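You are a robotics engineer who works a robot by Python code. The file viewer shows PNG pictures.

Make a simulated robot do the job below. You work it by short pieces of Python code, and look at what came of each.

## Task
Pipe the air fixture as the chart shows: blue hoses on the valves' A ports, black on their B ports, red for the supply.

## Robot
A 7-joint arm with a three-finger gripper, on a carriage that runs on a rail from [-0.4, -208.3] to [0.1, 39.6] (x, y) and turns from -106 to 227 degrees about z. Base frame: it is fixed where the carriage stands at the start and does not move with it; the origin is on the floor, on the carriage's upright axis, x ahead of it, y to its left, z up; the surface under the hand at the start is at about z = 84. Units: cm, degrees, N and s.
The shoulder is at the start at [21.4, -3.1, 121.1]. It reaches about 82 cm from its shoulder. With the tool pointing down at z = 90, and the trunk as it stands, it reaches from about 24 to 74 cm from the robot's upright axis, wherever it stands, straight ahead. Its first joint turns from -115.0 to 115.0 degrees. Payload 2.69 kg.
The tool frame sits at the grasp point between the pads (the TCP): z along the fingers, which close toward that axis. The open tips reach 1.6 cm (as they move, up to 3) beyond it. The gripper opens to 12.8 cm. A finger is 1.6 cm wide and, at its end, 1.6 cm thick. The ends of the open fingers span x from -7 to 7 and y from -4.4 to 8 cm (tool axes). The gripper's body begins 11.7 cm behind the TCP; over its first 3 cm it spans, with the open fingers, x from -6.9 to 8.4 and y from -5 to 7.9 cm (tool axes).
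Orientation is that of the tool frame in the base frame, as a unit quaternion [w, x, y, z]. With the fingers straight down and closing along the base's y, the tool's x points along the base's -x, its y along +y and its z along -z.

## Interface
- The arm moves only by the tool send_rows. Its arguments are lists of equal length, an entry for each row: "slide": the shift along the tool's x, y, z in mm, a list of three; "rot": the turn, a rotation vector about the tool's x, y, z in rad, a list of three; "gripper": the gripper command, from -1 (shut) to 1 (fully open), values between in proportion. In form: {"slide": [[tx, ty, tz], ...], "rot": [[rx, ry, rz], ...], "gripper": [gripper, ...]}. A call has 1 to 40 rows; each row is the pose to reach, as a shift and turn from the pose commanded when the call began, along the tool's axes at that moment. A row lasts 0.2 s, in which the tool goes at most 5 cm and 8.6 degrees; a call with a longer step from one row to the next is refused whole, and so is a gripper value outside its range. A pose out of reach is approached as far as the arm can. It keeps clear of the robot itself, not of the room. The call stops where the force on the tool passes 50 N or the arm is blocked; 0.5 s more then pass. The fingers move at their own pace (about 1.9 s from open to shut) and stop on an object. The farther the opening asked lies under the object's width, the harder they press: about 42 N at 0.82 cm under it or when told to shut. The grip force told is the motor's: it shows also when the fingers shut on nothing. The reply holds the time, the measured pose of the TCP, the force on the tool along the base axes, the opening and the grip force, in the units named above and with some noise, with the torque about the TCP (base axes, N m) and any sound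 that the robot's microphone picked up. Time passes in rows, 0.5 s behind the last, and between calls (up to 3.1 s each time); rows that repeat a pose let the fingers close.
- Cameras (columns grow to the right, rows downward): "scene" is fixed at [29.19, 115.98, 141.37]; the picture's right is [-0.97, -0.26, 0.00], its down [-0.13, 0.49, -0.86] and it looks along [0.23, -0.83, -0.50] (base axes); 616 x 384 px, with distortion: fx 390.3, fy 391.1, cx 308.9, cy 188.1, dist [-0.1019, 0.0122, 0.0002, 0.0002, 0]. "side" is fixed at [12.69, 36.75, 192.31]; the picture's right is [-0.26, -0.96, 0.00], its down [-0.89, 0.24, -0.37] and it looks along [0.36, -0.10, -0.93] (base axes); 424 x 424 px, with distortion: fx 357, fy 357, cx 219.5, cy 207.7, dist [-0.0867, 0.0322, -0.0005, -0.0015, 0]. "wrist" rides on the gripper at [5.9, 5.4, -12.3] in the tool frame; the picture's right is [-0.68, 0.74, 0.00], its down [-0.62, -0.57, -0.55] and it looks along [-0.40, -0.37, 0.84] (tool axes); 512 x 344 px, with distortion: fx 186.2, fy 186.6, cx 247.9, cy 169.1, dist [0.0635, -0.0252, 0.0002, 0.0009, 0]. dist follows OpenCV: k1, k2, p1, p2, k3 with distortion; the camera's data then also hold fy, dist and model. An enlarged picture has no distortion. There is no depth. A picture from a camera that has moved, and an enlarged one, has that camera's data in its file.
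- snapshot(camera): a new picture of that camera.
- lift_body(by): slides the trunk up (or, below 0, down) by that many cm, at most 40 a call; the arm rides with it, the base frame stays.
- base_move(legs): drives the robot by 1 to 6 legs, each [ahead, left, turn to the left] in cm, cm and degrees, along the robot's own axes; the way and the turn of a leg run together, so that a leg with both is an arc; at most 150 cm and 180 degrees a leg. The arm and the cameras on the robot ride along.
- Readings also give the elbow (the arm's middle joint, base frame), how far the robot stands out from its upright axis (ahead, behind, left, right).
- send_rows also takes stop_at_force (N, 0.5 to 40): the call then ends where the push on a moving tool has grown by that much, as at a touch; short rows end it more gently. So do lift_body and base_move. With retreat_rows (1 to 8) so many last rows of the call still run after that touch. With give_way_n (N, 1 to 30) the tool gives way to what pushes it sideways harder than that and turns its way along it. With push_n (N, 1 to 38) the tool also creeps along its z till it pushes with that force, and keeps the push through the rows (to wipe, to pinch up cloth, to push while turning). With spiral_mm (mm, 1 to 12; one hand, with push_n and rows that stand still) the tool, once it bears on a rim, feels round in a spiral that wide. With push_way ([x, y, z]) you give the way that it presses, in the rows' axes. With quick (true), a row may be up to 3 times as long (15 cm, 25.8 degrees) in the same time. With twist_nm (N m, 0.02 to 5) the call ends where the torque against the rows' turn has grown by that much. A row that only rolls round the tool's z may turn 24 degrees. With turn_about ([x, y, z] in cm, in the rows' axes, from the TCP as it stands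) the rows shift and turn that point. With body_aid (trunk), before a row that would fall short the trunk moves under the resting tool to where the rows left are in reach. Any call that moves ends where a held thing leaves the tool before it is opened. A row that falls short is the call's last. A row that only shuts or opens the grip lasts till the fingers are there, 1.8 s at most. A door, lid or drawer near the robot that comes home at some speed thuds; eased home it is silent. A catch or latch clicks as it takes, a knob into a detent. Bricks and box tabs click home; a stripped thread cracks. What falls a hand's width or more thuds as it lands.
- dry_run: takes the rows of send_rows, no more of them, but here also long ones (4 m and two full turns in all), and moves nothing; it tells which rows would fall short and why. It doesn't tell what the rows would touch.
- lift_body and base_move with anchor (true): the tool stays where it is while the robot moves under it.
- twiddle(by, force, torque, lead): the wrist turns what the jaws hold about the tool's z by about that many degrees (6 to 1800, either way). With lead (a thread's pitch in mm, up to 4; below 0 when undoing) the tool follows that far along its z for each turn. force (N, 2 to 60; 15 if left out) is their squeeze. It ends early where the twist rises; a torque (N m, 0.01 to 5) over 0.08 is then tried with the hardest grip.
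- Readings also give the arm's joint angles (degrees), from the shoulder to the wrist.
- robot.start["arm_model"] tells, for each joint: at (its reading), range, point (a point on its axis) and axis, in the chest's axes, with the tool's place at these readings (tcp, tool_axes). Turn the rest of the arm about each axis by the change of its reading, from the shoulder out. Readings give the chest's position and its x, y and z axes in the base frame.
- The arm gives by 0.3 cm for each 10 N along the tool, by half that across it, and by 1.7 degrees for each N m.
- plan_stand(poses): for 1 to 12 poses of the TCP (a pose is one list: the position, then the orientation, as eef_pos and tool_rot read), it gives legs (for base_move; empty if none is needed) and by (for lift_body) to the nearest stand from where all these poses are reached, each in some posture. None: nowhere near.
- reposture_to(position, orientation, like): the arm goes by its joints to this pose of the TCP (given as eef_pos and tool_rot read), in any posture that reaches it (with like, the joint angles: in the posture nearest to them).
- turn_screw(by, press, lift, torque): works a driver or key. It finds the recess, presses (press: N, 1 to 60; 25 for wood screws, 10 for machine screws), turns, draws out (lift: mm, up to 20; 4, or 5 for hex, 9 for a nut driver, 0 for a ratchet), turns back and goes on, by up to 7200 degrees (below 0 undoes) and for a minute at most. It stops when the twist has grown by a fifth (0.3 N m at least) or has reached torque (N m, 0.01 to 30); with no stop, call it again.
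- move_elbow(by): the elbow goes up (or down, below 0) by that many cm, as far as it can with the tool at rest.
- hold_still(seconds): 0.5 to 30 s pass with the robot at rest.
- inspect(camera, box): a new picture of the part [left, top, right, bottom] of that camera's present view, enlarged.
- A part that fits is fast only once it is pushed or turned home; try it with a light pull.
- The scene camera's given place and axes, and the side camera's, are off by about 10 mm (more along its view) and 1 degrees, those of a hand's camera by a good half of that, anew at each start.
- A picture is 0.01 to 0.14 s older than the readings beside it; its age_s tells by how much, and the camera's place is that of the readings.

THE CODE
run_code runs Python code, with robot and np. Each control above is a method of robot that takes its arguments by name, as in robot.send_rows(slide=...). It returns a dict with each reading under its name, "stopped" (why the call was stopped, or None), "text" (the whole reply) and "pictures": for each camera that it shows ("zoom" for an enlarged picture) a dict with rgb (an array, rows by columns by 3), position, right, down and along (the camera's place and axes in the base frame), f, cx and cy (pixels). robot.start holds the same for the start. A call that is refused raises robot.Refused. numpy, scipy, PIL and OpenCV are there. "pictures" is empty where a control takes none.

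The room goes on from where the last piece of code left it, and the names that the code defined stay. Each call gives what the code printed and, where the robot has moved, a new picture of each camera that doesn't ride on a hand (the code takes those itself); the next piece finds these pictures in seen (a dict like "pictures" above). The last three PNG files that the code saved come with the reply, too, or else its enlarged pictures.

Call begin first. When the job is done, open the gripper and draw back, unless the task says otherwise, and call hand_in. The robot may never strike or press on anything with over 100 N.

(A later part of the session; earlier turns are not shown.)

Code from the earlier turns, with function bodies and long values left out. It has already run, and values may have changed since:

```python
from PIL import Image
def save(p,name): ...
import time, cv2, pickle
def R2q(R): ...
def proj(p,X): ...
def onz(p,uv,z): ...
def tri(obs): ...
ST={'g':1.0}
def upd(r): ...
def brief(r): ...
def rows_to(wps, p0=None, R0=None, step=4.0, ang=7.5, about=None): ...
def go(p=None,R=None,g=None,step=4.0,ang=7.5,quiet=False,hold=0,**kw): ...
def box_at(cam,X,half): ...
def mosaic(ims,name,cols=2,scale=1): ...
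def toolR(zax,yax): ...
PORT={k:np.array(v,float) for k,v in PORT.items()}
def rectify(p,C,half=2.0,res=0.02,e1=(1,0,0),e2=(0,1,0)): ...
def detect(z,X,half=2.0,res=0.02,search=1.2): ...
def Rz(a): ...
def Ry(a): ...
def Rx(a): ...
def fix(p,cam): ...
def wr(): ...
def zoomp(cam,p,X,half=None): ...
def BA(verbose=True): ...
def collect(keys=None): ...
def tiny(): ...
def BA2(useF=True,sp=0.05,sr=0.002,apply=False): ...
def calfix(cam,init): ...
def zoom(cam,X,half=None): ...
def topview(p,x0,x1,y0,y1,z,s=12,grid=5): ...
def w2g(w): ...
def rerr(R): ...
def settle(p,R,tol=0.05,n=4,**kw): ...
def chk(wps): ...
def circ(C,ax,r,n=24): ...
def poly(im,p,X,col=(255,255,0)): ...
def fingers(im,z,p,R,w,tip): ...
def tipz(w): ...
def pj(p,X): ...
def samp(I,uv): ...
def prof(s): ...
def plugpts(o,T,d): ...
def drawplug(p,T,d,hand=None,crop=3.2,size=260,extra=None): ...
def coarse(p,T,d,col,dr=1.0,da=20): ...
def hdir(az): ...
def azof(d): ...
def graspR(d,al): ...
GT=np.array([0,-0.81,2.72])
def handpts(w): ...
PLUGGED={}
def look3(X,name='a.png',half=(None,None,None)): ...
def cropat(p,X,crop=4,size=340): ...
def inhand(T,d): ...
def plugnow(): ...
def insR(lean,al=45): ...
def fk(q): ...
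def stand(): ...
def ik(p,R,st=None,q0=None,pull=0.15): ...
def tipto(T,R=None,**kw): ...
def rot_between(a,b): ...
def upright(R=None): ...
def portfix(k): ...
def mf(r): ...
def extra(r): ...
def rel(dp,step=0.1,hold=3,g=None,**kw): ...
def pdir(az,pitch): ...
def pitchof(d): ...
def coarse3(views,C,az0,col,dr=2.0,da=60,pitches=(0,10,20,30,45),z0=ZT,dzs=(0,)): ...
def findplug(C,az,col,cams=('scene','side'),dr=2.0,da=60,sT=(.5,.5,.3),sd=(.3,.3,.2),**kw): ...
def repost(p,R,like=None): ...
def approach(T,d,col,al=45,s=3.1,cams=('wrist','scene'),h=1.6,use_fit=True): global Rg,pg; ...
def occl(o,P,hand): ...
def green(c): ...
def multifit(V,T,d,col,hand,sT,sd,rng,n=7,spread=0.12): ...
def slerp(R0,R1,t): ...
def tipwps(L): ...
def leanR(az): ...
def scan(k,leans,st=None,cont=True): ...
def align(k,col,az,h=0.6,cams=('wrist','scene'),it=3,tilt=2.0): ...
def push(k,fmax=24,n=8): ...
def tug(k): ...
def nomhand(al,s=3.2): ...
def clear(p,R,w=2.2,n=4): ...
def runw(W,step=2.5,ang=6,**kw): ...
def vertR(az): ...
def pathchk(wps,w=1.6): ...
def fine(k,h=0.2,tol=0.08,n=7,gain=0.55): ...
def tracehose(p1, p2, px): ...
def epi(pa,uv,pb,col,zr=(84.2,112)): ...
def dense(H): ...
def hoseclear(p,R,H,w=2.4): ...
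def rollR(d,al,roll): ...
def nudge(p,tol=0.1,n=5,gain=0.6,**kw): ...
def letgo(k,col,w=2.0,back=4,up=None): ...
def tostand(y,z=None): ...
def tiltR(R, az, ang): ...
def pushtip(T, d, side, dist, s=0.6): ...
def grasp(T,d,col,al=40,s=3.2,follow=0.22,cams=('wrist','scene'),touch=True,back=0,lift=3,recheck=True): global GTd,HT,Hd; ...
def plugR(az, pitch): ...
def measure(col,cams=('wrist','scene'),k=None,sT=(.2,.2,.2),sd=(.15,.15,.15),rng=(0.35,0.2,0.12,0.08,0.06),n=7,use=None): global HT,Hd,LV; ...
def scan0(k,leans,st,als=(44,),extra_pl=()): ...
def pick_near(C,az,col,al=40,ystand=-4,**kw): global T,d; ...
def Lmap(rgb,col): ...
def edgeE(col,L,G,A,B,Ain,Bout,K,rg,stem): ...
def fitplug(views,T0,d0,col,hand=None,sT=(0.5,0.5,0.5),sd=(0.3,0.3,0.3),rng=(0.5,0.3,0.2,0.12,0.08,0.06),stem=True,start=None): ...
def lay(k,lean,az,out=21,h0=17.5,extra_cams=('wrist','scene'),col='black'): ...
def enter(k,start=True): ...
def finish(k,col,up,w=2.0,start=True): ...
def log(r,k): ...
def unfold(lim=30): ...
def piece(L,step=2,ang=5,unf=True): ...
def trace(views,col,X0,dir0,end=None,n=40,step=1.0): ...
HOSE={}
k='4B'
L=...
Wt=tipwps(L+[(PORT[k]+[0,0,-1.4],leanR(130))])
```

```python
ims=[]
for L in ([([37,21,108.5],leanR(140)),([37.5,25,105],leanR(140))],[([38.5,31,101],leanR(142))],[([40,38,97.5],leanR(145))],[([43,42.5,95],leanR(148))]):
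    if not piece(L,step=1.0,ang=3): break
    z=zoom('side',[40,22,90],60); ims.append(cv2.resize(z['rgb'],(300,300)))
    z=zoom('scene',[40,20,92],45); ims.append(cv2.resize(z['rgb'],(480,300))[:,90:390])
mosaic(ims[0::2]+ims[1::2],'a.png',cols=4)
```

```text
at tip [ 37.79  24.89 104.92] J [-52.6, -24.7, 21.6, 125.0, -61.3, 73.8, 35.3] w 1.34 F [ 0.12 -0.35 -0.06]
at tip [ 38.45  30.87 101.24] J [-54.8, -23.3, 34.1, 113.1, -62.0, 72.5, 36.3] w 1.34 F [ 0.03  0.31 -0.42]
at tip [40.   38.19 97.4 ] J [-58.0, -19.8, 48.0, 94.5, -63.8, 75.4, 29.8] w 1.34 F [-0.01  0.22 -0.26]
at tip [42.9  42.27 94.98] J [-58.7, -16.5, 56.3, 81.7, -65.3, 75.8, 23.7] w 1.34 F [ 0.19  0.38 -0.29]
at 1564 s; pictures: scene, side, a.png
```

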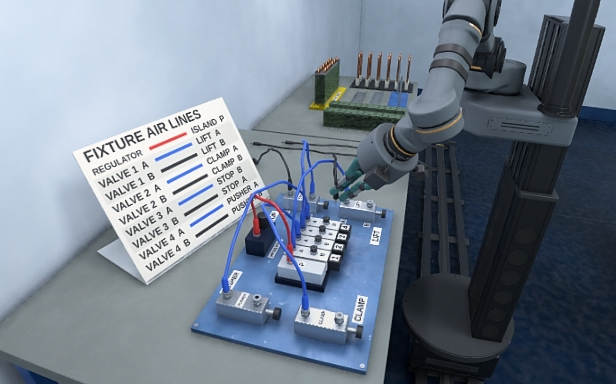

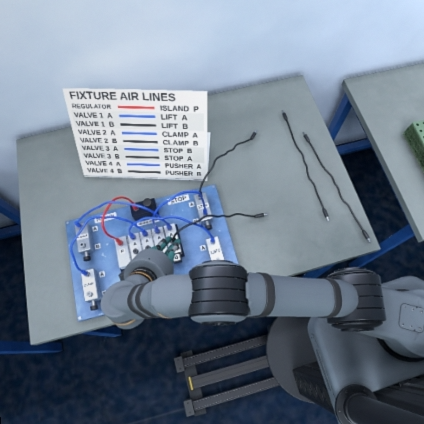

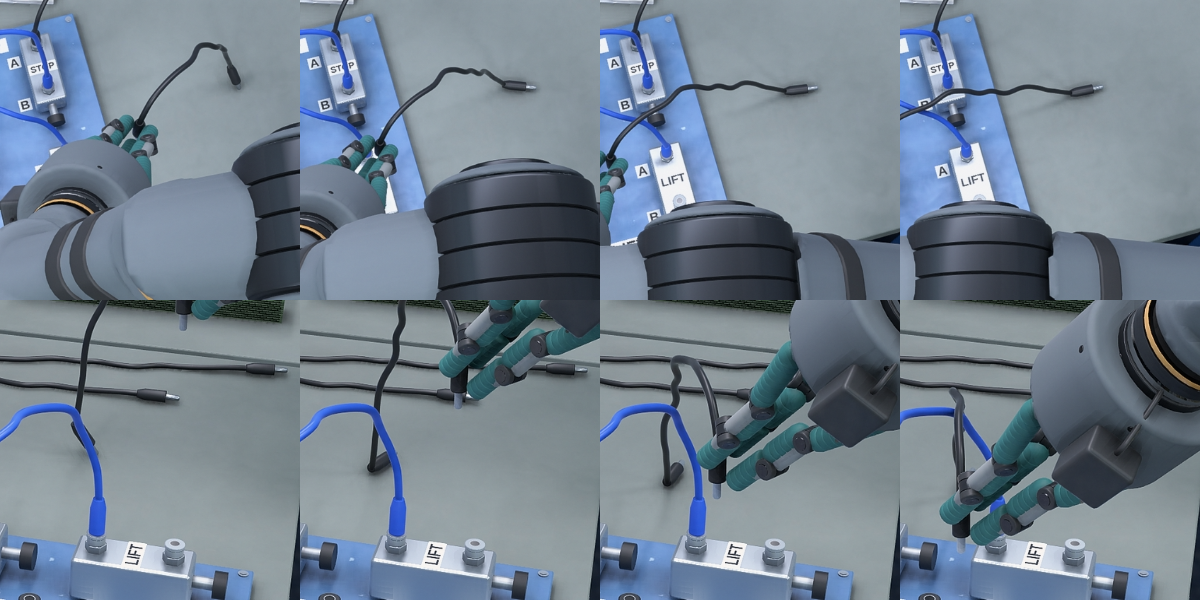

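```python
a=measure('black',('wrist','scene','side')); a=align(k,'black',148,cams=('wrist','scene','side'),it=2)
mosaic(a+[cv2.resize(zoom('side',[44,24,90],60)['rgb'],(260,260))],'a.png',cols=4)
```

```text
plug [42.77 42.26 94.93] [-0.08  0.05 -1.  ] n [21, 36, 20] q 37.7 hand [-0.03  1.53  5.24] [-0.    0.73  0.69] 
plug [-0.   0.1  2.1] [ 0.02  0.   -1.  ] n [23, 28, 29] q 46.1 hand [-0.03  1.46  5.15] [-0.01  0.71  0.7 ]  portseen [ 0.    0.03 -0.01] s=0.93
plug [0.03 0.08 0.57] [-0.01  0.03 -1.  ] n [20, 34, 25] q 46.5 hand [-0.19  1.51  5.16] [-0.03  0.73  0.68]  portseen [-0.07 -0.02 -0.11] s=0.87
lean 149 alpha 47 [(0.9, '4B', 'Ctip'), (1.54, 'isl', 'Ctip'), (1.65, '3B', 'Ctip'), (3.07, '4Aplug', 'Atip')] F [ 0.28 -0.04 -0.15]
at 1582 s; pictures: scene, side, a.png
```

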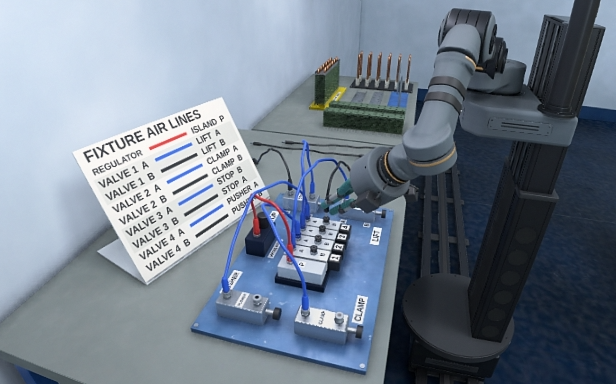

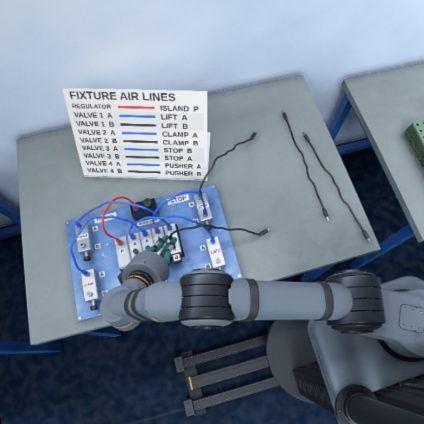

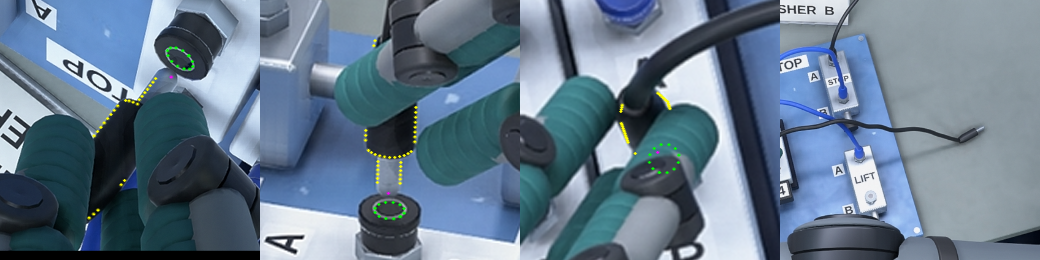

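```python
ok=finish(k,'black',[-4,0,14]); print(ok)
if ok:
    r=go([38,44,122],vertR(148),g=w2g(2.35),quiet=True); r=go([42,24,122],vertR(40),quiet=True)
    tostand(38,123)
    repost([46,10,118],vertR(-50),ik([46,10,118],vertR(-50),q0=[25,10,10,100,-20,70,90])[0])
    r=go([42,4,101],vertR(-75),quiet=True)
    z=zoom('wrist',[41,14,85],90); Image.fromarray(topview(z,28,56,2,28,84.7,s=14,grid=2)).save('a.png')
```

```text
fine 3 [0.04 0.03 0.06] [ 0.25  0.13 -0.17]
tip [ 0.11  0.15 -0.08] F [-0.1  0.  -0.3] w 1.29 
tip [ 0.22  0.12 -0.22] F [0.4 0.3 0.8] w 1.29 
tip [ 0.08  0.08 -0.25] F [0.2 1.  3. ] w 1.29 
tip [ 0.1   0.05 -0.47] F [0.3 1.3 5.6] w 1.29 
tip [ 0.08  0.08 -0.55] F [0.7 1.3 5.8] w 1.29 
tip [ 0.04  0.14 -0.74] F [-0.4  0.7 11. ] w 1.29 
tip [ 0.01  0.14 -0.92] F [-0.4  0.5 15.3] w 1.29 
tip [ 0.07  0.07 -1.29] F [-0.3  0.8 12.6] w 1.29 heard: snap
tip [ 0.18  0.1  -1.27] F [-1.2  2.7 -5.9] w 1.29 
holds
open F [-0.12  0.56  0.01] back F [-0.34  0.03 -0.02] 
up F [-0.1  -0.12  0.14] 
True
stand (38.48, 0.6, 123.04) [ 41.98  65.79 121.96]
pos [ 46.1   10.04 118.05] F [-0.1 -0.2 -0.5] T [ 0.    0.03 -0.01] w 2.35 gf 0.0 stop None J [ 27.4  13.1  14.4  93.7 -24.6  85.5  75.4]
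at 1631 s; pictures: scene, side, a.png
```

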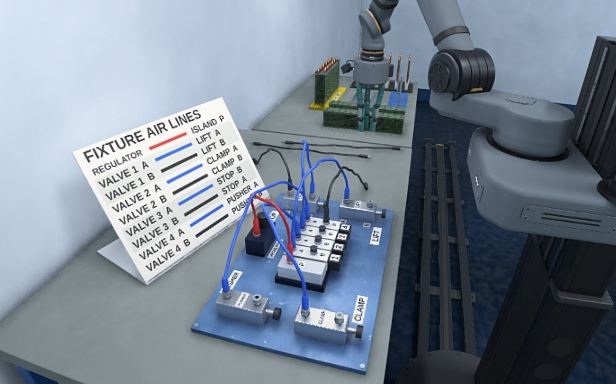

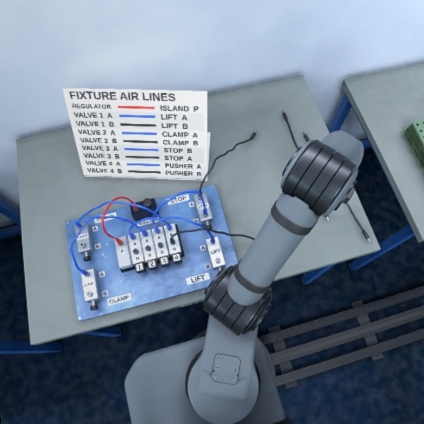

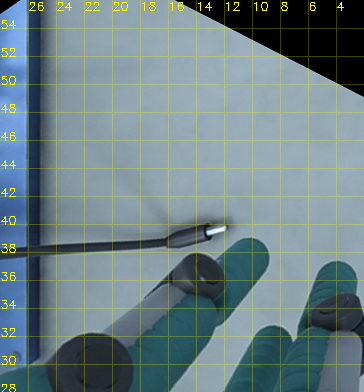

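```python
T,d,a=findplug([39.2,14.1,84.7],-78,'black',dr=1.0,da=16,pitches=(0,10,20),cams=('wrist','scene'),sT=(.5,.5,.15),sd=(.3,.3,.1)); mosaic(a,'a.png')
Rg=graspR(d,50); pg=T-3.2*d-Rg@GT; print(clear(pg,Rg,2.4,3),hoseclear(pg,Rg,HOSE['LIA']))
for st in ((38.5,0,123),(38.5,0,132)): print(ik(pg,Rg,st,q0=[-50,90,60,110,-50,60,140],pull=0.05))
W=[(pg+[0,-3,14],slerp(ST['R'],Rg,0.7)),(pg+[0,-1,7],Rg)]
pathchk(W+[(pg,Rg)],2.4)
```

```text
found [39.81 11.19 84.35] az -80.7 pitch 18.9 score 0.66 {'n': [47, 6], 'rms': 0.024, 'q': 21.2, 'off': array([0., 0., 0.])}
[(3.6, 'table', 'A'), (8.64, 'plate', 'B'), (8.66, 'LIAplug', 'body')] (8.56, 'body')
(array([-77.9 , 124.01,  62.04,  90.32, -54.69,  17.84, 167.44]), 6.694509953236123e-14)
(array([-86.42, 130.59,  80.29,  72.17, -55.42,  18.57, 169.61]), 7.120048726573177e-14)
[(3.6, 'table', 'A'), (8.64, 'plate', 'B'), (8.66, 'LIAplug', 'body')] every row is in reach
at 1631 s; pictures: scene, side, a.png
```

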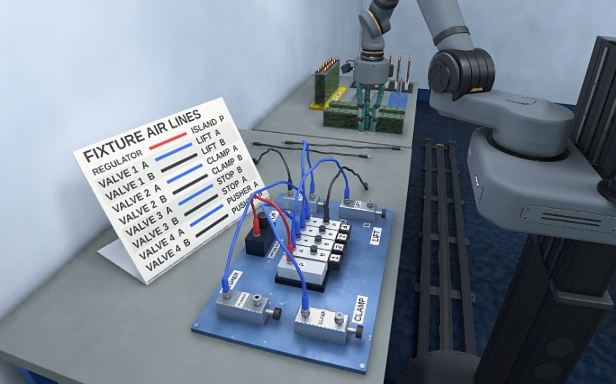

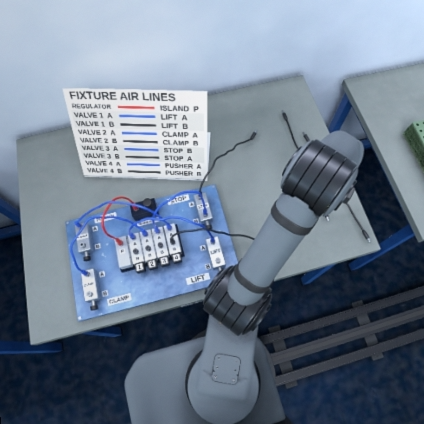

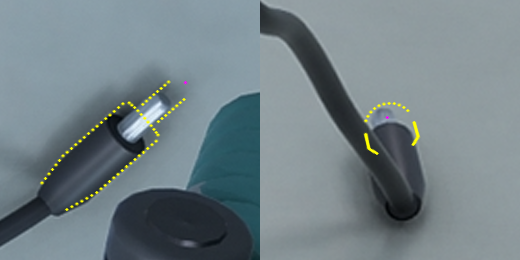

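```python
r=go([42,7,97],vertR(-75),quiet=True,hold=2)
T,d,a=findplug([39.2,14.1,84.7],-78,'black',dr=0.8,da=12,pitches=(0,),cams=('wrist',),sT=(.5,.5,.03),sd=(.3,.3,.02))
a.append(drawplug(zoom('scene',T),T,d))
Rg=graspR(d,50); pg=T-3.2*d-Rg@GT; print(clear(pg,Rg,2.4,3),hoseclear(pg,Rg,HOSE['LIA']))
mosaic(a,'a.png')
W=[(pg+[0,-3,13],slerp(ST['R'],Rg,0.7)),(pg+[0,-1,7],Rg)]
if pathchk(W+[(pg,Rg)],2.4): runw(W,step=2.5)
```

```text
found [38.09 12.19 84.7 ] az -100.8 pitch -0.0 score 0.60 {'n': [19], 'rms': 0.023, 'q': 5.3, 'off': array([0., 0., 0.])}
[(2.1, 'LIAplug', 'body'), (2.1, 'table', 'A'), (3.94, 'LIA', 'body')] (-0.2, 'body')
[(2.1, 'LIAplug', 'body'), (2.1, 'table', 'A'), (3.94, 'LIA', 'body'), (12.39, 'plate', 'A')] would fall short: row 6, 7, 8, 9 (row 6: joint 2, 7 at its end (1 is at the shoulder); short by 0.7 cm and 2.0 degrees; another posture of the arm reaches the last pose; with body_aid the robot looks for a place from which the rows are in reach)
at 1632 s; pictures: scene, side, a.png
```

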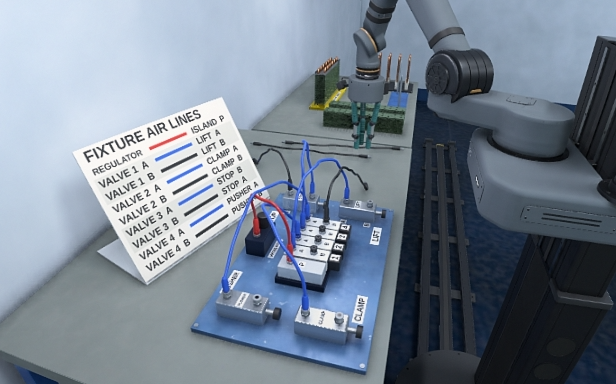

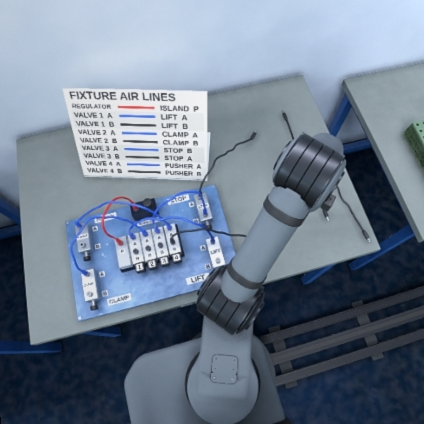

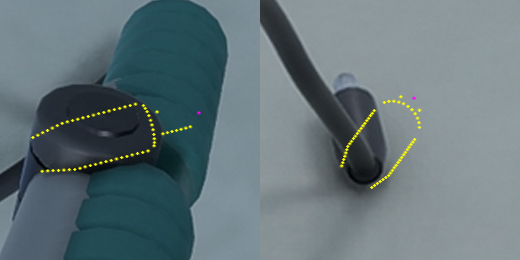

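```python
def viewat(C,R=None,tc=(3,3,11)):
    R=ST['R'] if R is None else R
    return go(np.array(C)-R@np.array(tc,float),R,quiet=True,hold=3)
viewat([39.2,14.1,84.7],vertR(-75))
T,d,a=findplug([39.2,14.1,84.7],-78,'black',dr=0.8,da=12,pitches=(0,),cams=('wrist',),sT=(.5,.5,.03),sd=(.3,.3,.02))
a.append(drawplug(zoom('scene',T),T,d))
Rg=graspR(d,50); pg=T-3.2*d-Rg@GT; print(clear(pg,Rg,2.4,3),hoseclear(pg,Rg,HOSE['LIA']))
mosaic(a,'a.png')
W=[(pg+[0,-3,13],slerp(ST['R'],Rg,0.7)),(pg+[0,-1,7],Rg)]
pathchk(W+[(pg,Rg)],2.4)
```

```text
found [39.99 11.8  84.7 ] az -75.0 pitch -0.0 score 0.86 {'n': [68], 'rms': 0.02, 'q': 36.1, 'off': array([0., 0., 0.])}
[(2.11, 'table', 'B'), (4.07, 'LIAplug', 'body'), (4.38, 'LIB', 'body')] (3.71, 'body')
[(2.11, 'table', 'A'), (4.07, 'LIAplug', 'body'), (4.38, 'LIB', 'body'), (11.74, 'plate', 'Btip')] would fall short: row 5, 6, 7, 8 (row 5: joint 2, 7 at its end (1 is at the shoulder); short by 1.6 cm and 3.0 degrees; another posture of the arm reaches the last pose; with body_aid the robot looks for a place from which the rows are in reach)
at 1634 s; pictures: scene, side, a.png
```

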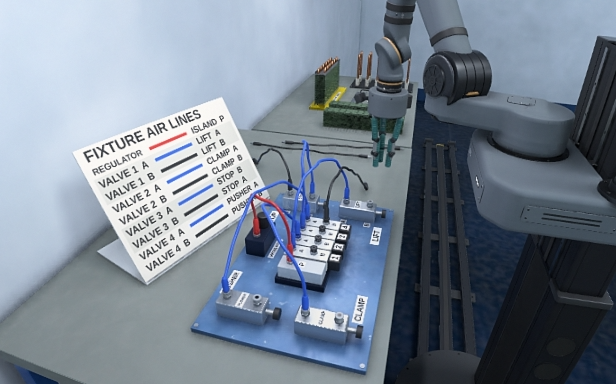

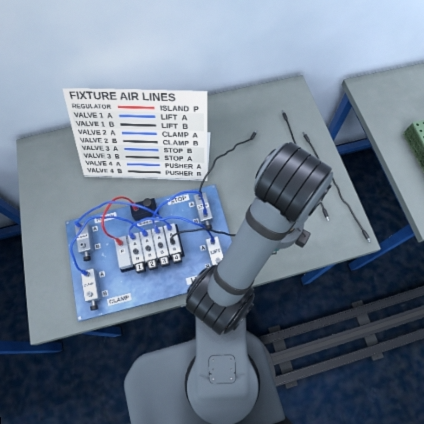

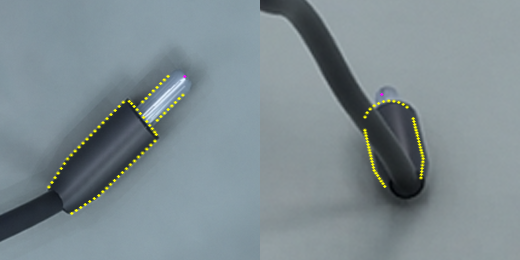

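```python
for st in ((39,0,123),(39,45,123),(39,80,123),(39,80,130)):
    print(st,*ik(pg,Rg,st,q0=[-60+st[1],100,60,100,-50,30,150],pull=0.05))
for st in ((0,0,123),(10,0,123),(15,0,128)):
    print(st,*ik(pg,Rg,st,q0=[-30,-20,60,110,110,-60,90]))
R=insR(125,50); p=PORT['PUB']-[0,0,1.4]-R@nomhand(50)[0]
for st in ((39,0,123),(39,45,123),(39,80,123)): print('PUB',st,*ik(p,R,st))
print(clear(p,R,2,5),hoseclear(p,R,HOSE['CLA']))
for lean in (105,115,135): R=insR(lean,50); p=PORT['PUB']-[0,0,1.4]-R@nomhand(50)[0]; print(lean,clear(p,R,2,5),hoseclear(p,R,HOSE['CLA']),ik(p,R,(39,45,121)))
```

```text
(39, 0, 123) [-112.    135.     75.19   73.43  -91.97   35.02  172.  ] 14.259348963244967
(39, 45, 123) [-112.    135.     77.49   85.12 -110.95   55.79  172.  ] 43.10320949902582
(39, 80, 123) [-112.    135.     87.86   92.34 -115.47   81.96  172.  ] 56.19539835081504
(39, 80, 130) [-112.    135.    101.73   75.4  -114.28   80.69  172.  ] 55.78360788118789
(0, 0, 123) [-53.73   6.18  64.23 122.71 125.85 -42.58 110.87] 5.462715539510477e-14
(10, 0, 123) [-20.15 -32.93  65.39 135.72 109.72 -35.91 132.65] 2.8153784071508707e-14
(15, 0, 128) [ -1.13 -54.11  76.4  128.84 104.44 -34.24 140.09] 2.2081386869087244e-14
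PUB (39, 0, 123) [-43.7  -19.3   71.65  74.71 -69.93  83.44  34.68] 1.5428860580367215e-14
PUB (39, 45, 123) [  2.01 -15.44  67.85  85.8  -72.63  75.27  41.92] 8.24861795150073e-15
PUB (39, 80, 123) [ 26.25   4.3   68.15  84.86 -77.94  71.66  39.96] 1.1812688922440386e-14
[(0.34, 'PUB', 'Ctip'), (0.86, 'PU', 'Ctip'), (1.21, 'PUr', 'Ctip'), (3.4, 'PUAplug', 'Atip'), (3.71, 'PUA', 'Atip')] (4.01, 'B')
105 [(0.34, 'PUB', 'Ctip'), (0.93, 'PU', 'Ctip'), (1.36, 'PUr', 'Ctip'), (3.09, 'PUAplug', 'Atip'), (3.33, 'PUA', 'Atip')] (5.72, 'B') (array([-10.27,   6.23,  76.74,  55.06, -70.87, 100.87,  20.39]), 5.497595148104926e-14)
115 [(0.34, 'PUB', 'Ctip'), (0.89, 'PU', 'Ctip'), (1.28, 'PUr', 'Ctip'), (3.21, 'PUAplug', 'Atip'), (3.48, 'PUA', 'Atip')] (4.94, 'B') (array([-11.41,   5.18,  69.41,  73.8 , -71.05,  85.27,  30.84]), 1.7990292978820402e-14)
135 [(0.34, 'PUB', 'Ctip'), (0.85, 'PU', 'Ctip'), (1.16, 'PUr', 'Ctip'), (3.66, 'PUAplug', 'Atip'), (3.87, 'CLAplug', 'B')] (2.83, 'B') (array([  7.81, -25.5 ,  60.79,  99.21, -77.82,  68.55,  48.68]), 1.832298366380249e-14)
at 1634 s; pictures: none, as the robot has not moved
```

```python
r=go([42,10,120],vertR(-40),quiet=True); tostand(4,123)
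pa=pg+[4,-8,26]; like=ik(pa,Rg,q0=[-45,6,40,122,125,-42,110])[0]; print(like, hoseclear(pa,Rg,HOSE['LIA']),hoseclear(pa,Rg,HOSE['STB']))
repost(pa,Rg,like)
W=[(pg+[0,-4,13],Rg),(pg+[0,-1,7],Rg)]
HT,Hd=nomhand(50)
L=[([41,12,92],plugR(-72,0)),([52,16,98],plugR(-25,0)),([56,21,104],plugR(10,0)),([55,32,117],plugR(25,10)),([48,48,118],plugR(75,15))]
pathchk(W+[(pg,Rg)],2.4); pathchk(W+[(pg,Rg)]+tipwps(L),2.4)
for p,R in W+[(pg,Rg)]+tipwps(L): print(hoseclear(p,R,HOSE['LIA']),hoseclear(p,R,HOSE['STB']))
```

```text
stand (4.5, -0.7, 123.03) [ 41.36 -24.84 119.84]
[-58.72  40.36   8.84 132.85 145.07 -63.68  57.63] (9, '') (9, '')
pos [ 42.87   7.95 113.33] F [ 0.2 -0.4  0. ] T [ 0.02  0.04 -0.01] w 2.43 gf 0.1 stop None J [-60.3  42.9   9.2 132.2 144.7 -63.4  57. ]
[(2.11, 'table', 'A'), (4.07, 'LIAplug', 'body'), (4.38, 'LIB', 'body'), (22.12, 'STBplug', 'B')] every row is in reach
[(2.11, 'table', 'A'), (4.07, 'LIAplug', 'body'), (4.38, 'LIB', 'body'), (10.86, 'plate', 'B')] every row is in reach
(9, '') (9, '')
(7.41, 'body') (9, '')
(3.71, 'body') (9, '')
(6.64, 'body') (9, '')
(9, '') (9, '')
(9, '') (8.88, 'B')
(9, '') (9, '')
(9, '') (9, '')
at 1643 s; pictures: scene, side
```

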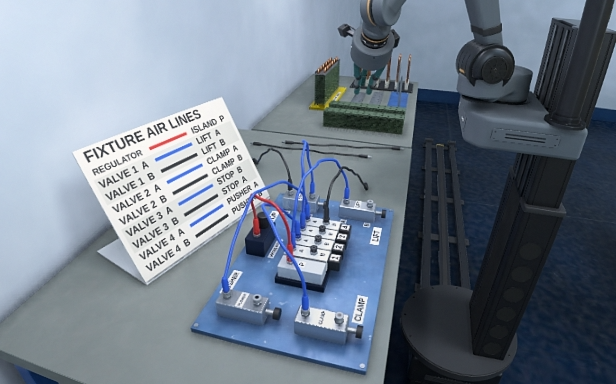

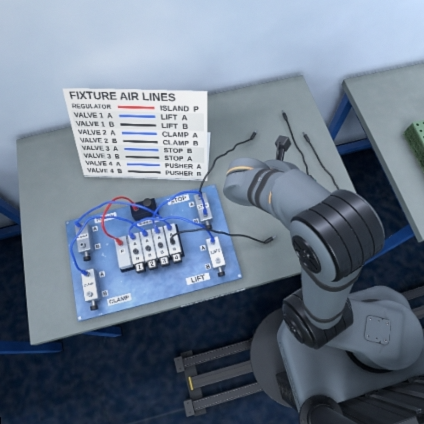

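```python
runw(W,step=2.5); a=grasp(T,d,'black',al=50,cams=('wrist',))
if ST['g']==-1:
    ok=piece([([41,12,92],plugR(-72,0)),([52,16,98],plugR(-25,0)),([56,21,104],plugR(10,0)),([55,31,117],plugR(25,10))])
    if ok: ok=piece([([46,44,119],plugR(70,15))]); unfold(); a+=measure('black',n=12,sT=(.4,.4,.4),rng=(0.5,0.3,0.15,0.1,0.06))
mosaic(a,'a.png',cols=4,scale=0.8)
```

```text
at [38.68, 14.82, 94.36] err 0.26 0.4 J [-76.5, 48.7, 49.2, 131.7, 113.0, -46.1, 103.3] w 2.37 F [-0.08  0.2  -0.03]
recheck moved 0.16 az -75->-76 {'n': [50], 'rms': 0.012, 'q': 28.0, 'off': array([-0.01, -0.  ,  0.  ])}
touch [-0.05  0.18  0.61] True
STOPPED HIGH
at 1654 s; pictures: scene, side, a.png
```

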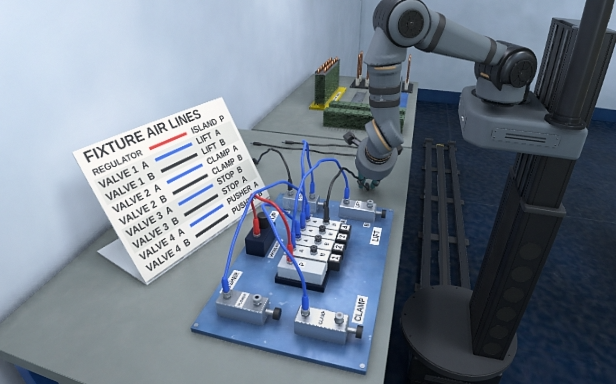

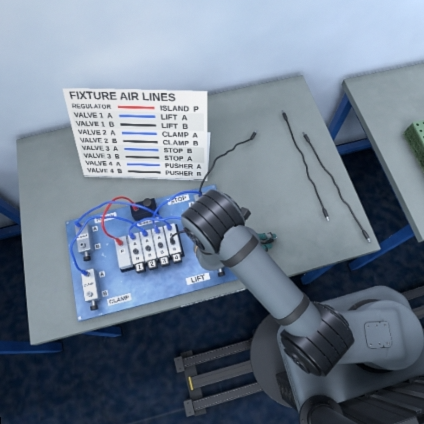

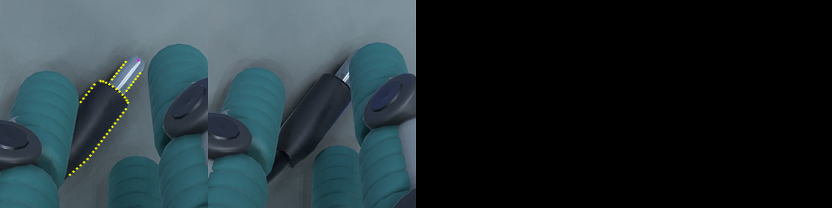

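```python
r=upd(robot.hold_still(seconds=0.6)); print(mf(r),r['torque'],r['joint angles'])
T,d=GTd; v=zoom('wrist',T-2*d,50); hand=(ST['p'],ST['R'],r['width'])
T1,d1,sc=coarse3([v],T-2*d,azof(d),'black',1.4,24,pitches=(0,)); 
T2,d2,info=multifit([v],T1,d1,'black',hand,(.4,.4,.05),(.12,.12,.04),(0.3,0.15,0.1,0.06),n=5); print(T,azof(d),T2,azof(d2),info,inhand(T2,d2))
mosaic([drawplug(v,T2,d2,hand,crop=4.5,size=340),wr()],'a.png')
```

```text
[-0.08 -0.14  0.29] [-0.02, -0.01, 0.04] [-77.3, 47.6, 63.1, 122.8, 109.6, -45.1, 110.8]
[39.8  11.74 84.71] -75.59576971439519 [39.35 11.71 84.7 ] -76.9105460553844 {'n': [42], 'rms': 0.018, 'q': 19.6, 'off': array([0., 0., 0.])} (array([-0.45,  1.23,  5.16]), array([-0.02,  0.77,  0.64]))
at 1655 s; pictures: scene, side, a.png
```

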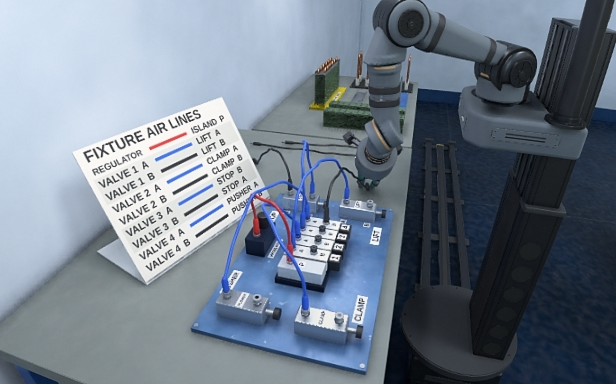

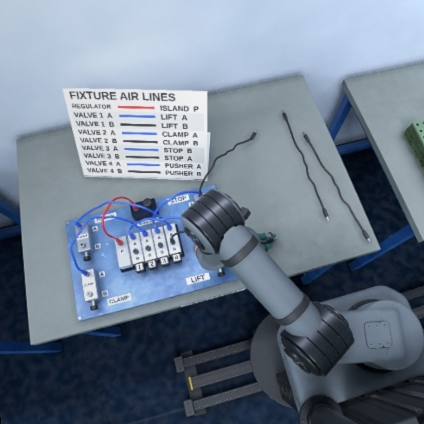

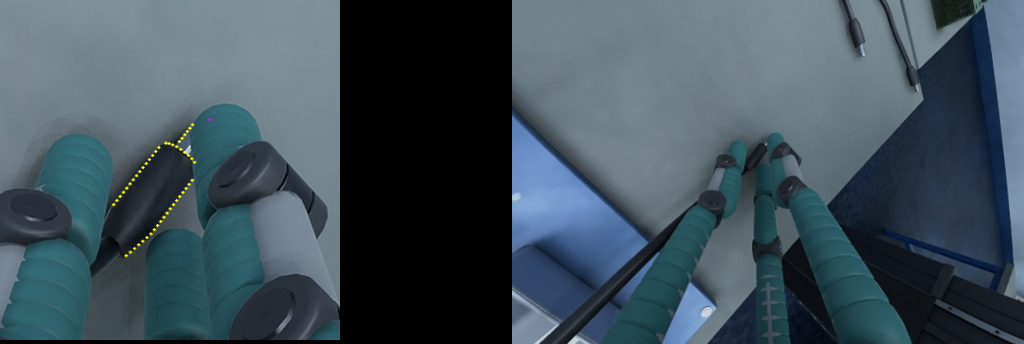

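```python
r=rel([0,0,0.5],g=w2g(2.8),hold=2)
T,d=T2,d2; Rg=graspR(d,50); pg=T-3.15*d-Rg@GT
r=go(pg+[0,0,1.1],Rg,step=0.3,quiet=True,hold=2); print(nudge(pg+[0,0,1.0],n=3))
r=rel([0,0,-1.5],step=0.1,hold=0,stop_at_force=4); print('touch',ST['p']-pg,bool(r['stopped']))
v=zoom('wrist',T-2*d,50); hand=(ST['p'],ST['R'],r['width'])
T2,d2,info=multifit([v],T,d,'black',hand,(.4,.4,.05),(.12,.12,.04),(0.5,0.3,0.15,0.1,0.06),n=7); print(T2,azof(d2),info,inhand(T2,d2))
mosaic([drawplug(v,T2,d2,hand,crop=4,size=300)],'a.png',cols=1)
```

```text
[-0.07  0.03  0.03]
touch [-0.06 -0.04  0.16] True
[39.05 11.56 84.7 ] -78.0986604113355 {'n': [30], 'rms': 0.015, 'q': 15.8, 'off': array([0., 0., 0.])} (array([-0.25,  1.55,  4.89]), array([-0.02,  0.77,  0.64]))
at 1662 s; pictures: scene, side, a.png
```

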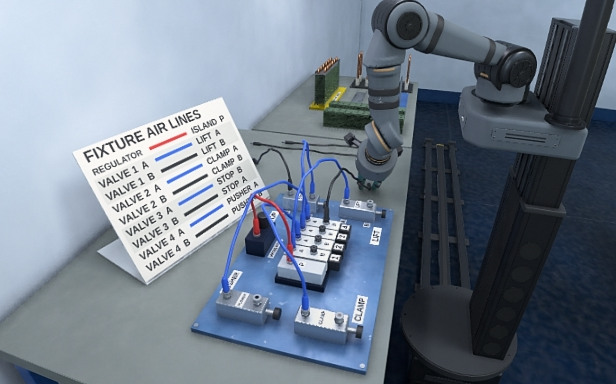

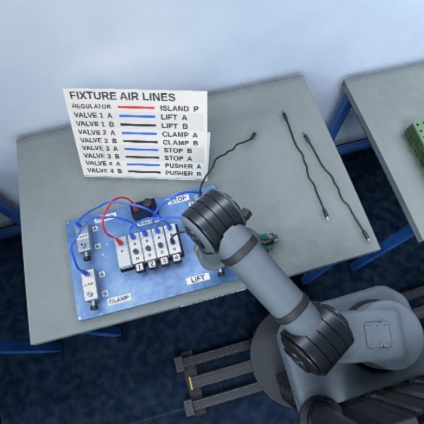

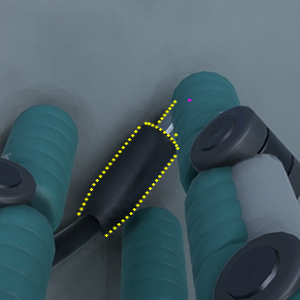

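```python
def closeon(T,d,f,col,cams=('wrist',),lift=3):
    global HT,Hd
    p0=ST['p'].copy(); R0=ST['R'].copy()
    wps=[(p0+[0,0,-0.1],R0,ST['g'])]+[(p0+[0,0,-f],R0,-1)]*5
    r=upd(robot.send_rows(**rows_to(wps))); ST['g']=-1; print('closed w',r['width'],'F',mf(r),extra(r))
    HT,Hd=inhand(T,d); HT[0]=0
    r=rel([0,0,lift],step=1); print('lifted w',r['width'],'F',mf(r),extra(r))
    return measure(col,cams,n=9)
a=closeon(T2,d2,0.33,'black')
if ST['r']['width']>1.1:
    ok=piece([([41,12,92],plugR(-72,0)),([52,16,98],plugR(-25,0)),([56,21,104],plugR(10,0)),([55,31,117],plugR(25,10))])
    if ok: ok=piece([([46,44,119],plugR(70,15))]); unfold(); a+=measure('black',n=12,sT=(.4,.4,.4),rng=(0.5,0.3,0.15,0.1,0.06))
mosaic(a,'a.png',cols=4,scale=0.8)
```

```text
closed w 1.44 F [-0.17  0.59  4.74] 
lifted w 1.44 F [-0.27 -0.26  0.38] 
plug [39.57 11.38 87.63] [ 0.25 -0.97  0.02] n [27] q 13.1 hand [0.07 2.13 4.84] [0.02 0.78 0.62] 
at tip [ 54.8   31.09 116.94] J [-21.3, -17.3, -5.4, 124.8, -22.6, 38.9, 102.7] w 1.44 F [-0.06 -0.05  0.23]
at tip [ 46.12  44.04 119.04] J [-13.7, -35.6, 5.3, 103.4, -5.5, 58.0, 49.5] w 1.44 F [ 0.17 -0.32  0.13]
elbow [-13.7, -35.6, 5.3, 103.4, -5.5, 58.0, 49.5] None
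plug [ 46.15  44.04 118.95] [ 0.36  0.89 -0.27] n [31, 36] q 31.9 hand [0.05 2.11 4.93] [-0.01  0.77  0.63]
at 1684 s; pictures: scene, side, a.png
```

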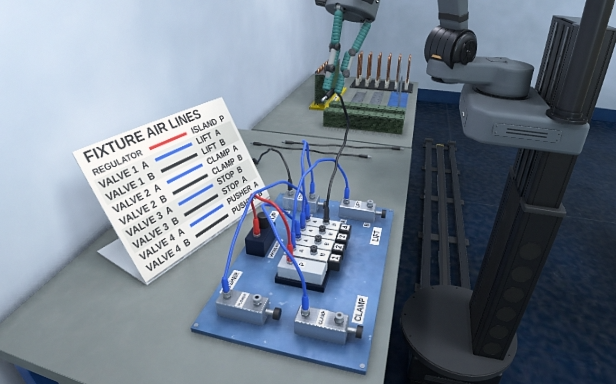

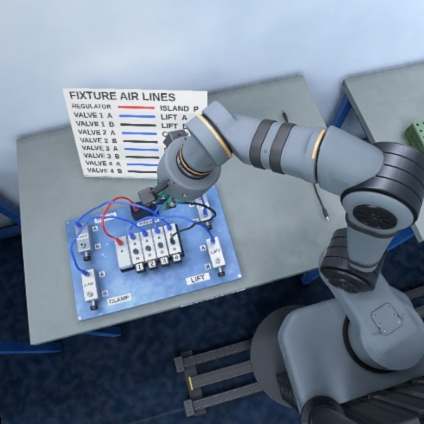

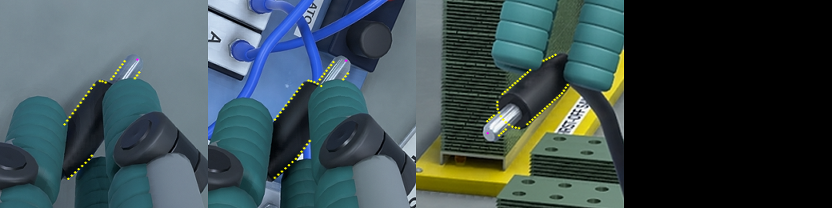

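```python
ok=piece([([44,54,116],plugR(90,20))])
r=upd(robot.base_move(legs=[[0,31,0]],anchor=True)); print(stand(),r['stopped'],r['joint angles'])
k='PUB'
L=[([45.5,63,112],plugR(108,45)),([49,69,105],plugR(120,72)),([51.2,70.3,99],plugR(122,90)),(PORT[k]+[0,0,4],plugR(122,90))]
if ok and pathchk(tipwps(L+[(PORT[k]+[0,0,-1.4],plugR(122,90))])):
    piece(L,step=1.2,ang=4)
    a=measure('black',('wrist','side'),n=12,sd=(.2,.2,.2)); mosaic(a+[cv2.resize(zoom('side',[49,57,98],55)['rgb'],(400,400))],'a.png',cols=3)
```

```text
at tip [ 44.15  53.87 116.16] J [-20.9, -32.7, 25.8, 77.9, -7.1, 72.6, 27.5] w 1.44 F [ 0.   -0.25  0.05]
(35.2, -0.3, 124.24) None [17.1, -42.1, -1.4, 116.1, 1.3, 69.3, -4.9]
[(0.79, 'PUB', 'Ctip'), (1.54, 'PU', 'Ctip'), (1.88, 'PUr', 'Ctip'), (3.53, 'PUAplug', 'Atip')] every row is in reach
at tip [51.03 69.31 94.38] J [-42.9, -22.4, 74.4, 54.3, -73.5, 104.5, 15.6] w 1.43 F [ 0.04 -0.04  0.35]
plug [51.19 69.35 94.47] [-0.01 -0.   -1.  ] n [19, 13] q 17.7 hand [-0.11  2.    4.92] [0.   0.78 0.63]
at 1712 s; pictures: scene, side, a.png
```

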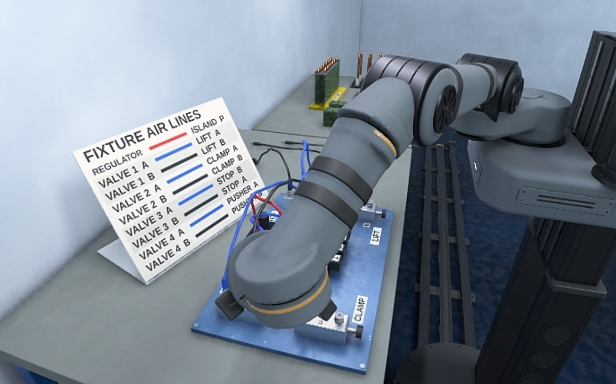

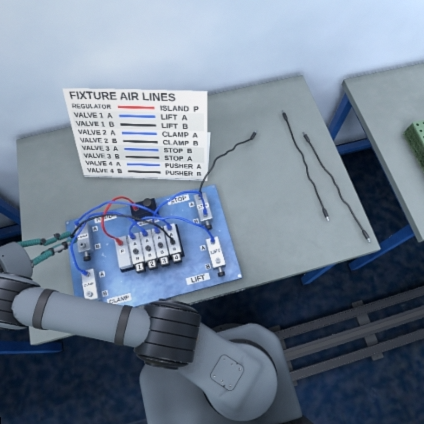

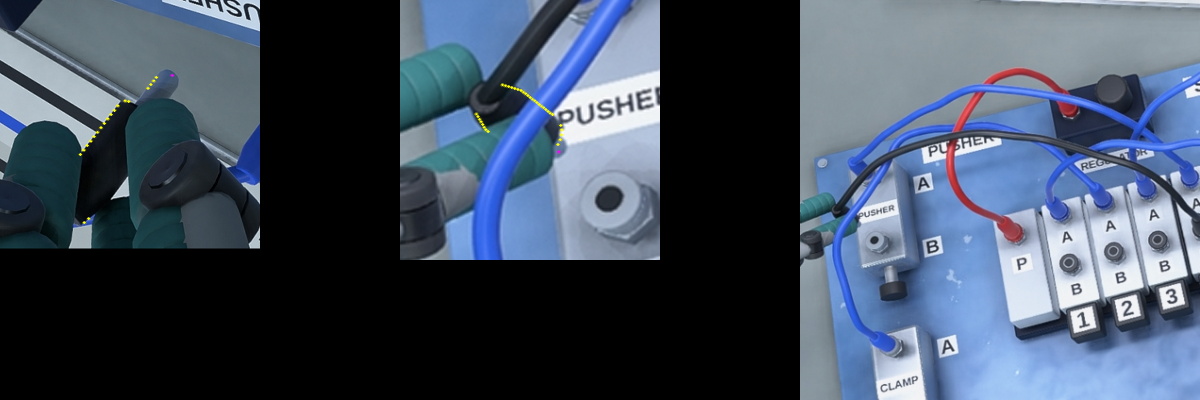

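```python
a=align('PUB','black',122,cams=('wrist','side'),it=3)
print(a)
```

```text
plug [-0.   -0.15  2.  ] [-0. -0. -1.] n [26, 17] q 27.3 hand [0.01 1.92 5.  ] [0.01 0.78 0.63]  portseen [-0.    0.14 -0.15] s=0.69
plug [0.03 0.02 0.56] [ 0.01 -0.   -1.  ] n [24, 28] q 33.6 hand [-0.08  2.01  4.92] [-0.    0.78  0.63]  portseen [-0.03  0.03 -0.08] s=0.70
lean 122 alpha 51 [(0.8, 'PUB', 'Ctip'), (1.48, 'PU', 'Ctip'), (1.8, 'PUr', 'Ctip'), (3.66, 'PUAplug', 'Atip')] F [ 0.16 -0.11  0.26]
[array([[[  8,  18,  36],
        [  9,  19,  38],
        [  9,  19,  37],
        ...,
        [ 96, 113, 135],
        [ 97, 115, 136],
        [ 97, 115, 136]],

       [[  9,  18,  37],
        [  9,  19,  38],
        [  9,  18,  38],
        ...,
        [ 96, 113, 136],
        [ 97, 114, 137],
        [ 98, 116, 138]],

       [[  9,  18,  37],
        [  9,  18,  37],
        [  8,  18,  36],
        ...,
        [ 94, 112, 134],
        [ 97, 114, 136],
        [ 97, 115, 138]],

       ...,

       [[  0,   0,   0],
        [  0,   0,   0],
        [  0,   0,   0],
        ...,
        [  0,   0,   0],
        [  0,   0,   0],
        [  0,   0,   0]],

       [[  0,   0,   0],
        [  0,   0,   0],
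        [  0,   0,   0],
        ...,
        [  0,   0,   0],
        [  0,   0,   0],
        [  0,   0,   0]],

       [[  0,   0,   0],
        [  0,   0,   0],
        [  0,   0,   0],
        ...,
        [  0,   0,   0],
        [  0,   0,   0],
        [  0,   0,   0]]], shape=(260, 260, 3), dtype=uint8), array([[[ 97, 137, 195],
        [ 97, 137, 195],
        [ 96, 137, 194],
        ...,
        [100, 122, 155],
        [100, 121, 155],
        [ 99, 120, 155]],

       [[ 96, 137, 195],
        [ 96, 137, 194],
        [ 96, 137, 194],
        ...,
        [100, 121, 155],
        [100, 121, 155],
        [ 99, 120, 154]],

       [[ 95, 136, 194],
        [ 95, 136, 194],
        [ 95, 136, 193],
        ...,
        [100, 121, 155],
        [ 99, 120, 155],
        [ 99, 120, 155]],

       ...,

       [[ 53,  60,  68],
        [ 51,  57,  64],
        [ 53,  58,  65],
        ...,
        [ 52,  70, 102],
        [ 53,  71, 102],
        [ 54,  71, 102]],

       [[ 49,  56,  63],
        [ 51,  56,  63],
        [ 53,  59,  66],
        ...,
        [ 51,  69,  99],
        [ 52,  68,  98],
        [ 52,  69,  98]],

       [[ 49,  55,  62],
        [ 52,  58,  64],
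        [ 54,  60,  66],
        ...,
        [ 50,  66,  95],
        [ 48,  64,  92],
        [ 47,  63,  91]]], shape=(260, 260, 3), dtype=uint8)]
at 1723 s; pictures: scene, side, 1747_zoom.png, 1752_zoom.png, 1753_zoom.png
```

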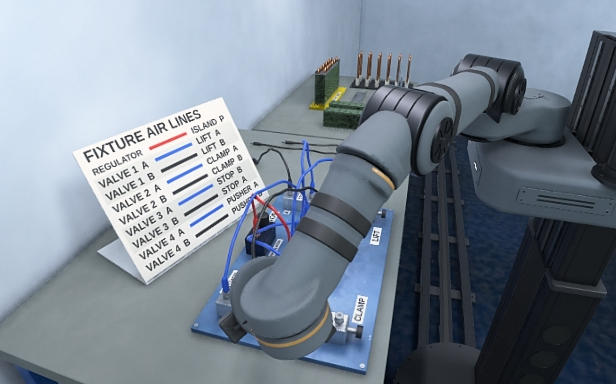

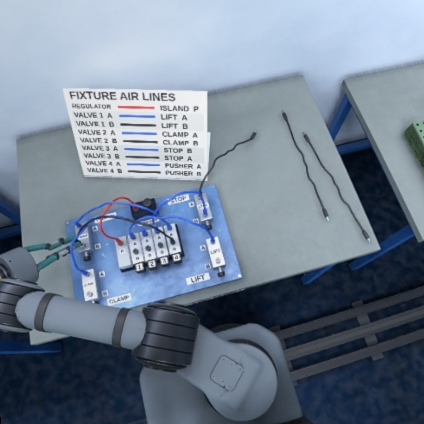

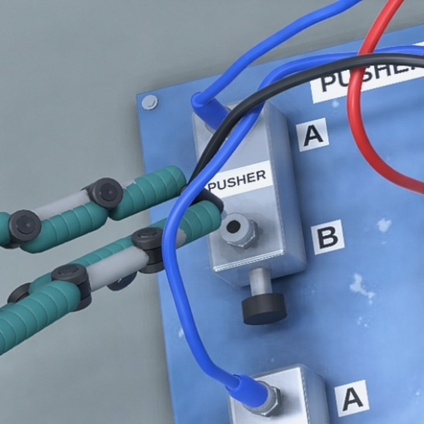

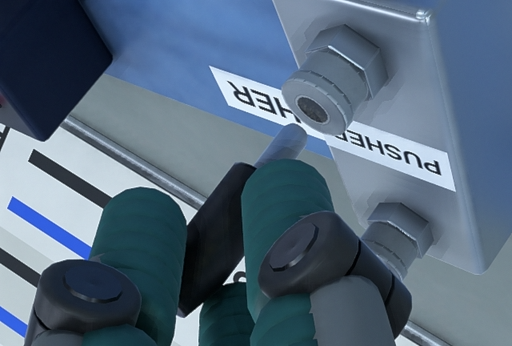

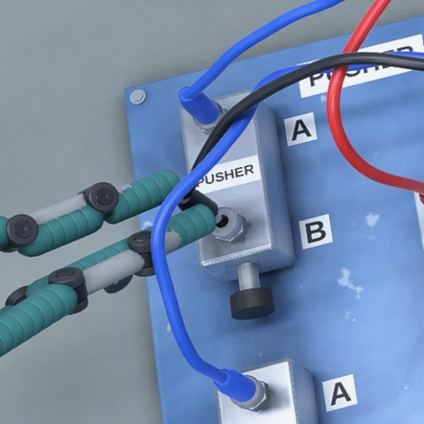

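```python
ok=finish('PUB','black',[-2,2,16],w=2.3)
print(ok, ST['p'])
```

```text
fine 6 [0.04 0.01 0.13] [0.33 0.06 0.37]
tip [-0.   -0.01 -0.06] F [ 0.2 -0.4  0.5] w 1.45 
tip [-0.    0.01  0.06] F [ 0.3 -0.2  0.7] w 1.45 
tip [-0.02 -0.01 -0.39] F [1.1 0.  2.6] w 1.45 
tip [-0.11  0.02 -0.49] F [0.8 0.4 6.4] w 1.45 
tip [ 0.07  0.14 -0.84] F [1.9 0.2 6.8] w 1.45 
tip [ 0.06  0.08 -0.97] F [ 0.8  0.5 11.8] w 1.45 
tip [-0.    0.09 -1.1 ] F [ 1.7 -0.6 16.4] w 1.45 
tip [-0.03  0.08 -1.42] F [ 1.1 -0.2 14.8] w 1.45 heard: snap
tip [ 0.05  0.   -1.49] F [-0.7 -0.7 -6.9] w 1.45 
holds
open F [-0.13  0.13 -0.4 ] back F [-0.15 -0.19 -0.05] 
up F [-0.04 -0.02  0.  ] 
True [ 45.76  76.28 113.18]
at 1763 s; pictures: scene, side
```

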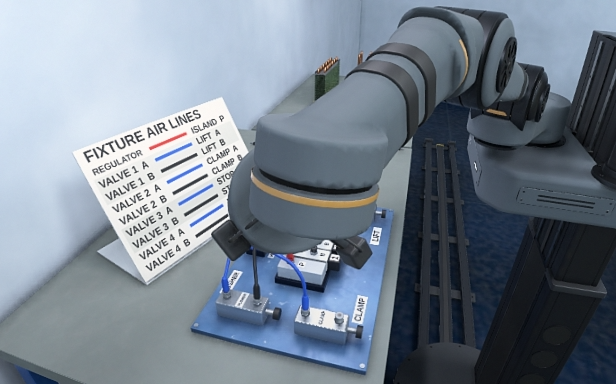

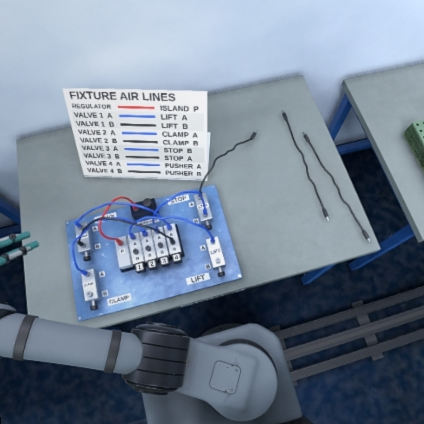

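```python
print(PLUGGED, list(HOSE.keys()), GT, stand())
z=zoom('side',[48,50,97],24)
z2=zoom('side',[72,10,86],20)
```

```text
{'CLA': 'blue', '2A': 'blue', 'REG': 'red', 'P': 'red', '4A': 'blue', 'PUA': 'blue', 'STA': 'black', 'STB': 'blue', 'LIA': 'blue', '3A': 'blue', '1A': 'blue', '4B': 'black', 'PUB': 'black'} ['LIA', 'STB', 'CLA', 'PUA', 'P'] [ 0.   -0.81  2.72] (35.13, -0.3, 124.23)
at 1763 s; pictures: 1778_zoom.png, 1779_zoom.png
```

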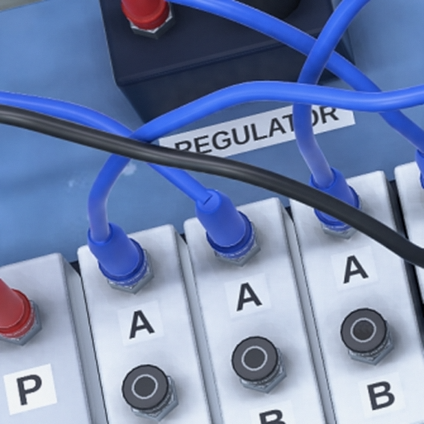

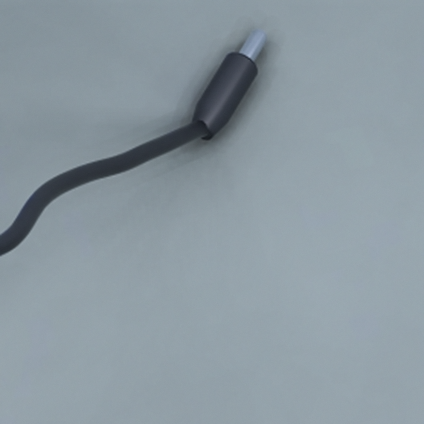

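```python
print(ST['r']['joints'] if 'joints' in ST['r'] else [k for k in ST['r'].keys()])
W=[(np.array([45,74,124.]),ST['R']),(np.array([44,62,124.]),vertR(122)),(np.array([44,48,122.]),vertR(60))]
if pathchk(W,2.3):
    runw(W,step=3.5,ang=7)
p=wr(); save(p,'w1.png')
sc=fix('scene',robot.snapshot(camera='scene')['pictures']['scene']) if False else None
print(ST['p'])
```

```text
['stopped', 'text', 'time_s', 'eef_pos', 'tool_rot', 'wrist_force', 'mean force', 'torque', 'width', 'finger_force', 'joint angles', 'elbow', "joints allow a turn about the tool's z of", 'trunk travel left (down, up)', 'robot x, y, heading', 'stands out', 'chest position', 'chest axes', 'pictures']
[(9.0, 'table', 'Ctip'), (18.23, 'CLAplug', 'Ctip'), (18.65, 'PUBplug', 'Ctip'), (24.49, '4Bplug', 'Atip')] every row is in reach
at [43.56, 47.92, 122.34] err 0.56 0.4 J [-23.4, 6.3, -5.6, 110.9, -26.6, 88.8, 20.7] w 2.33 F [-0.01  0.14  0.37]
[ 43.56  47.92 122.34]
at 1769 s; pictures: scene, side, w1.png
```

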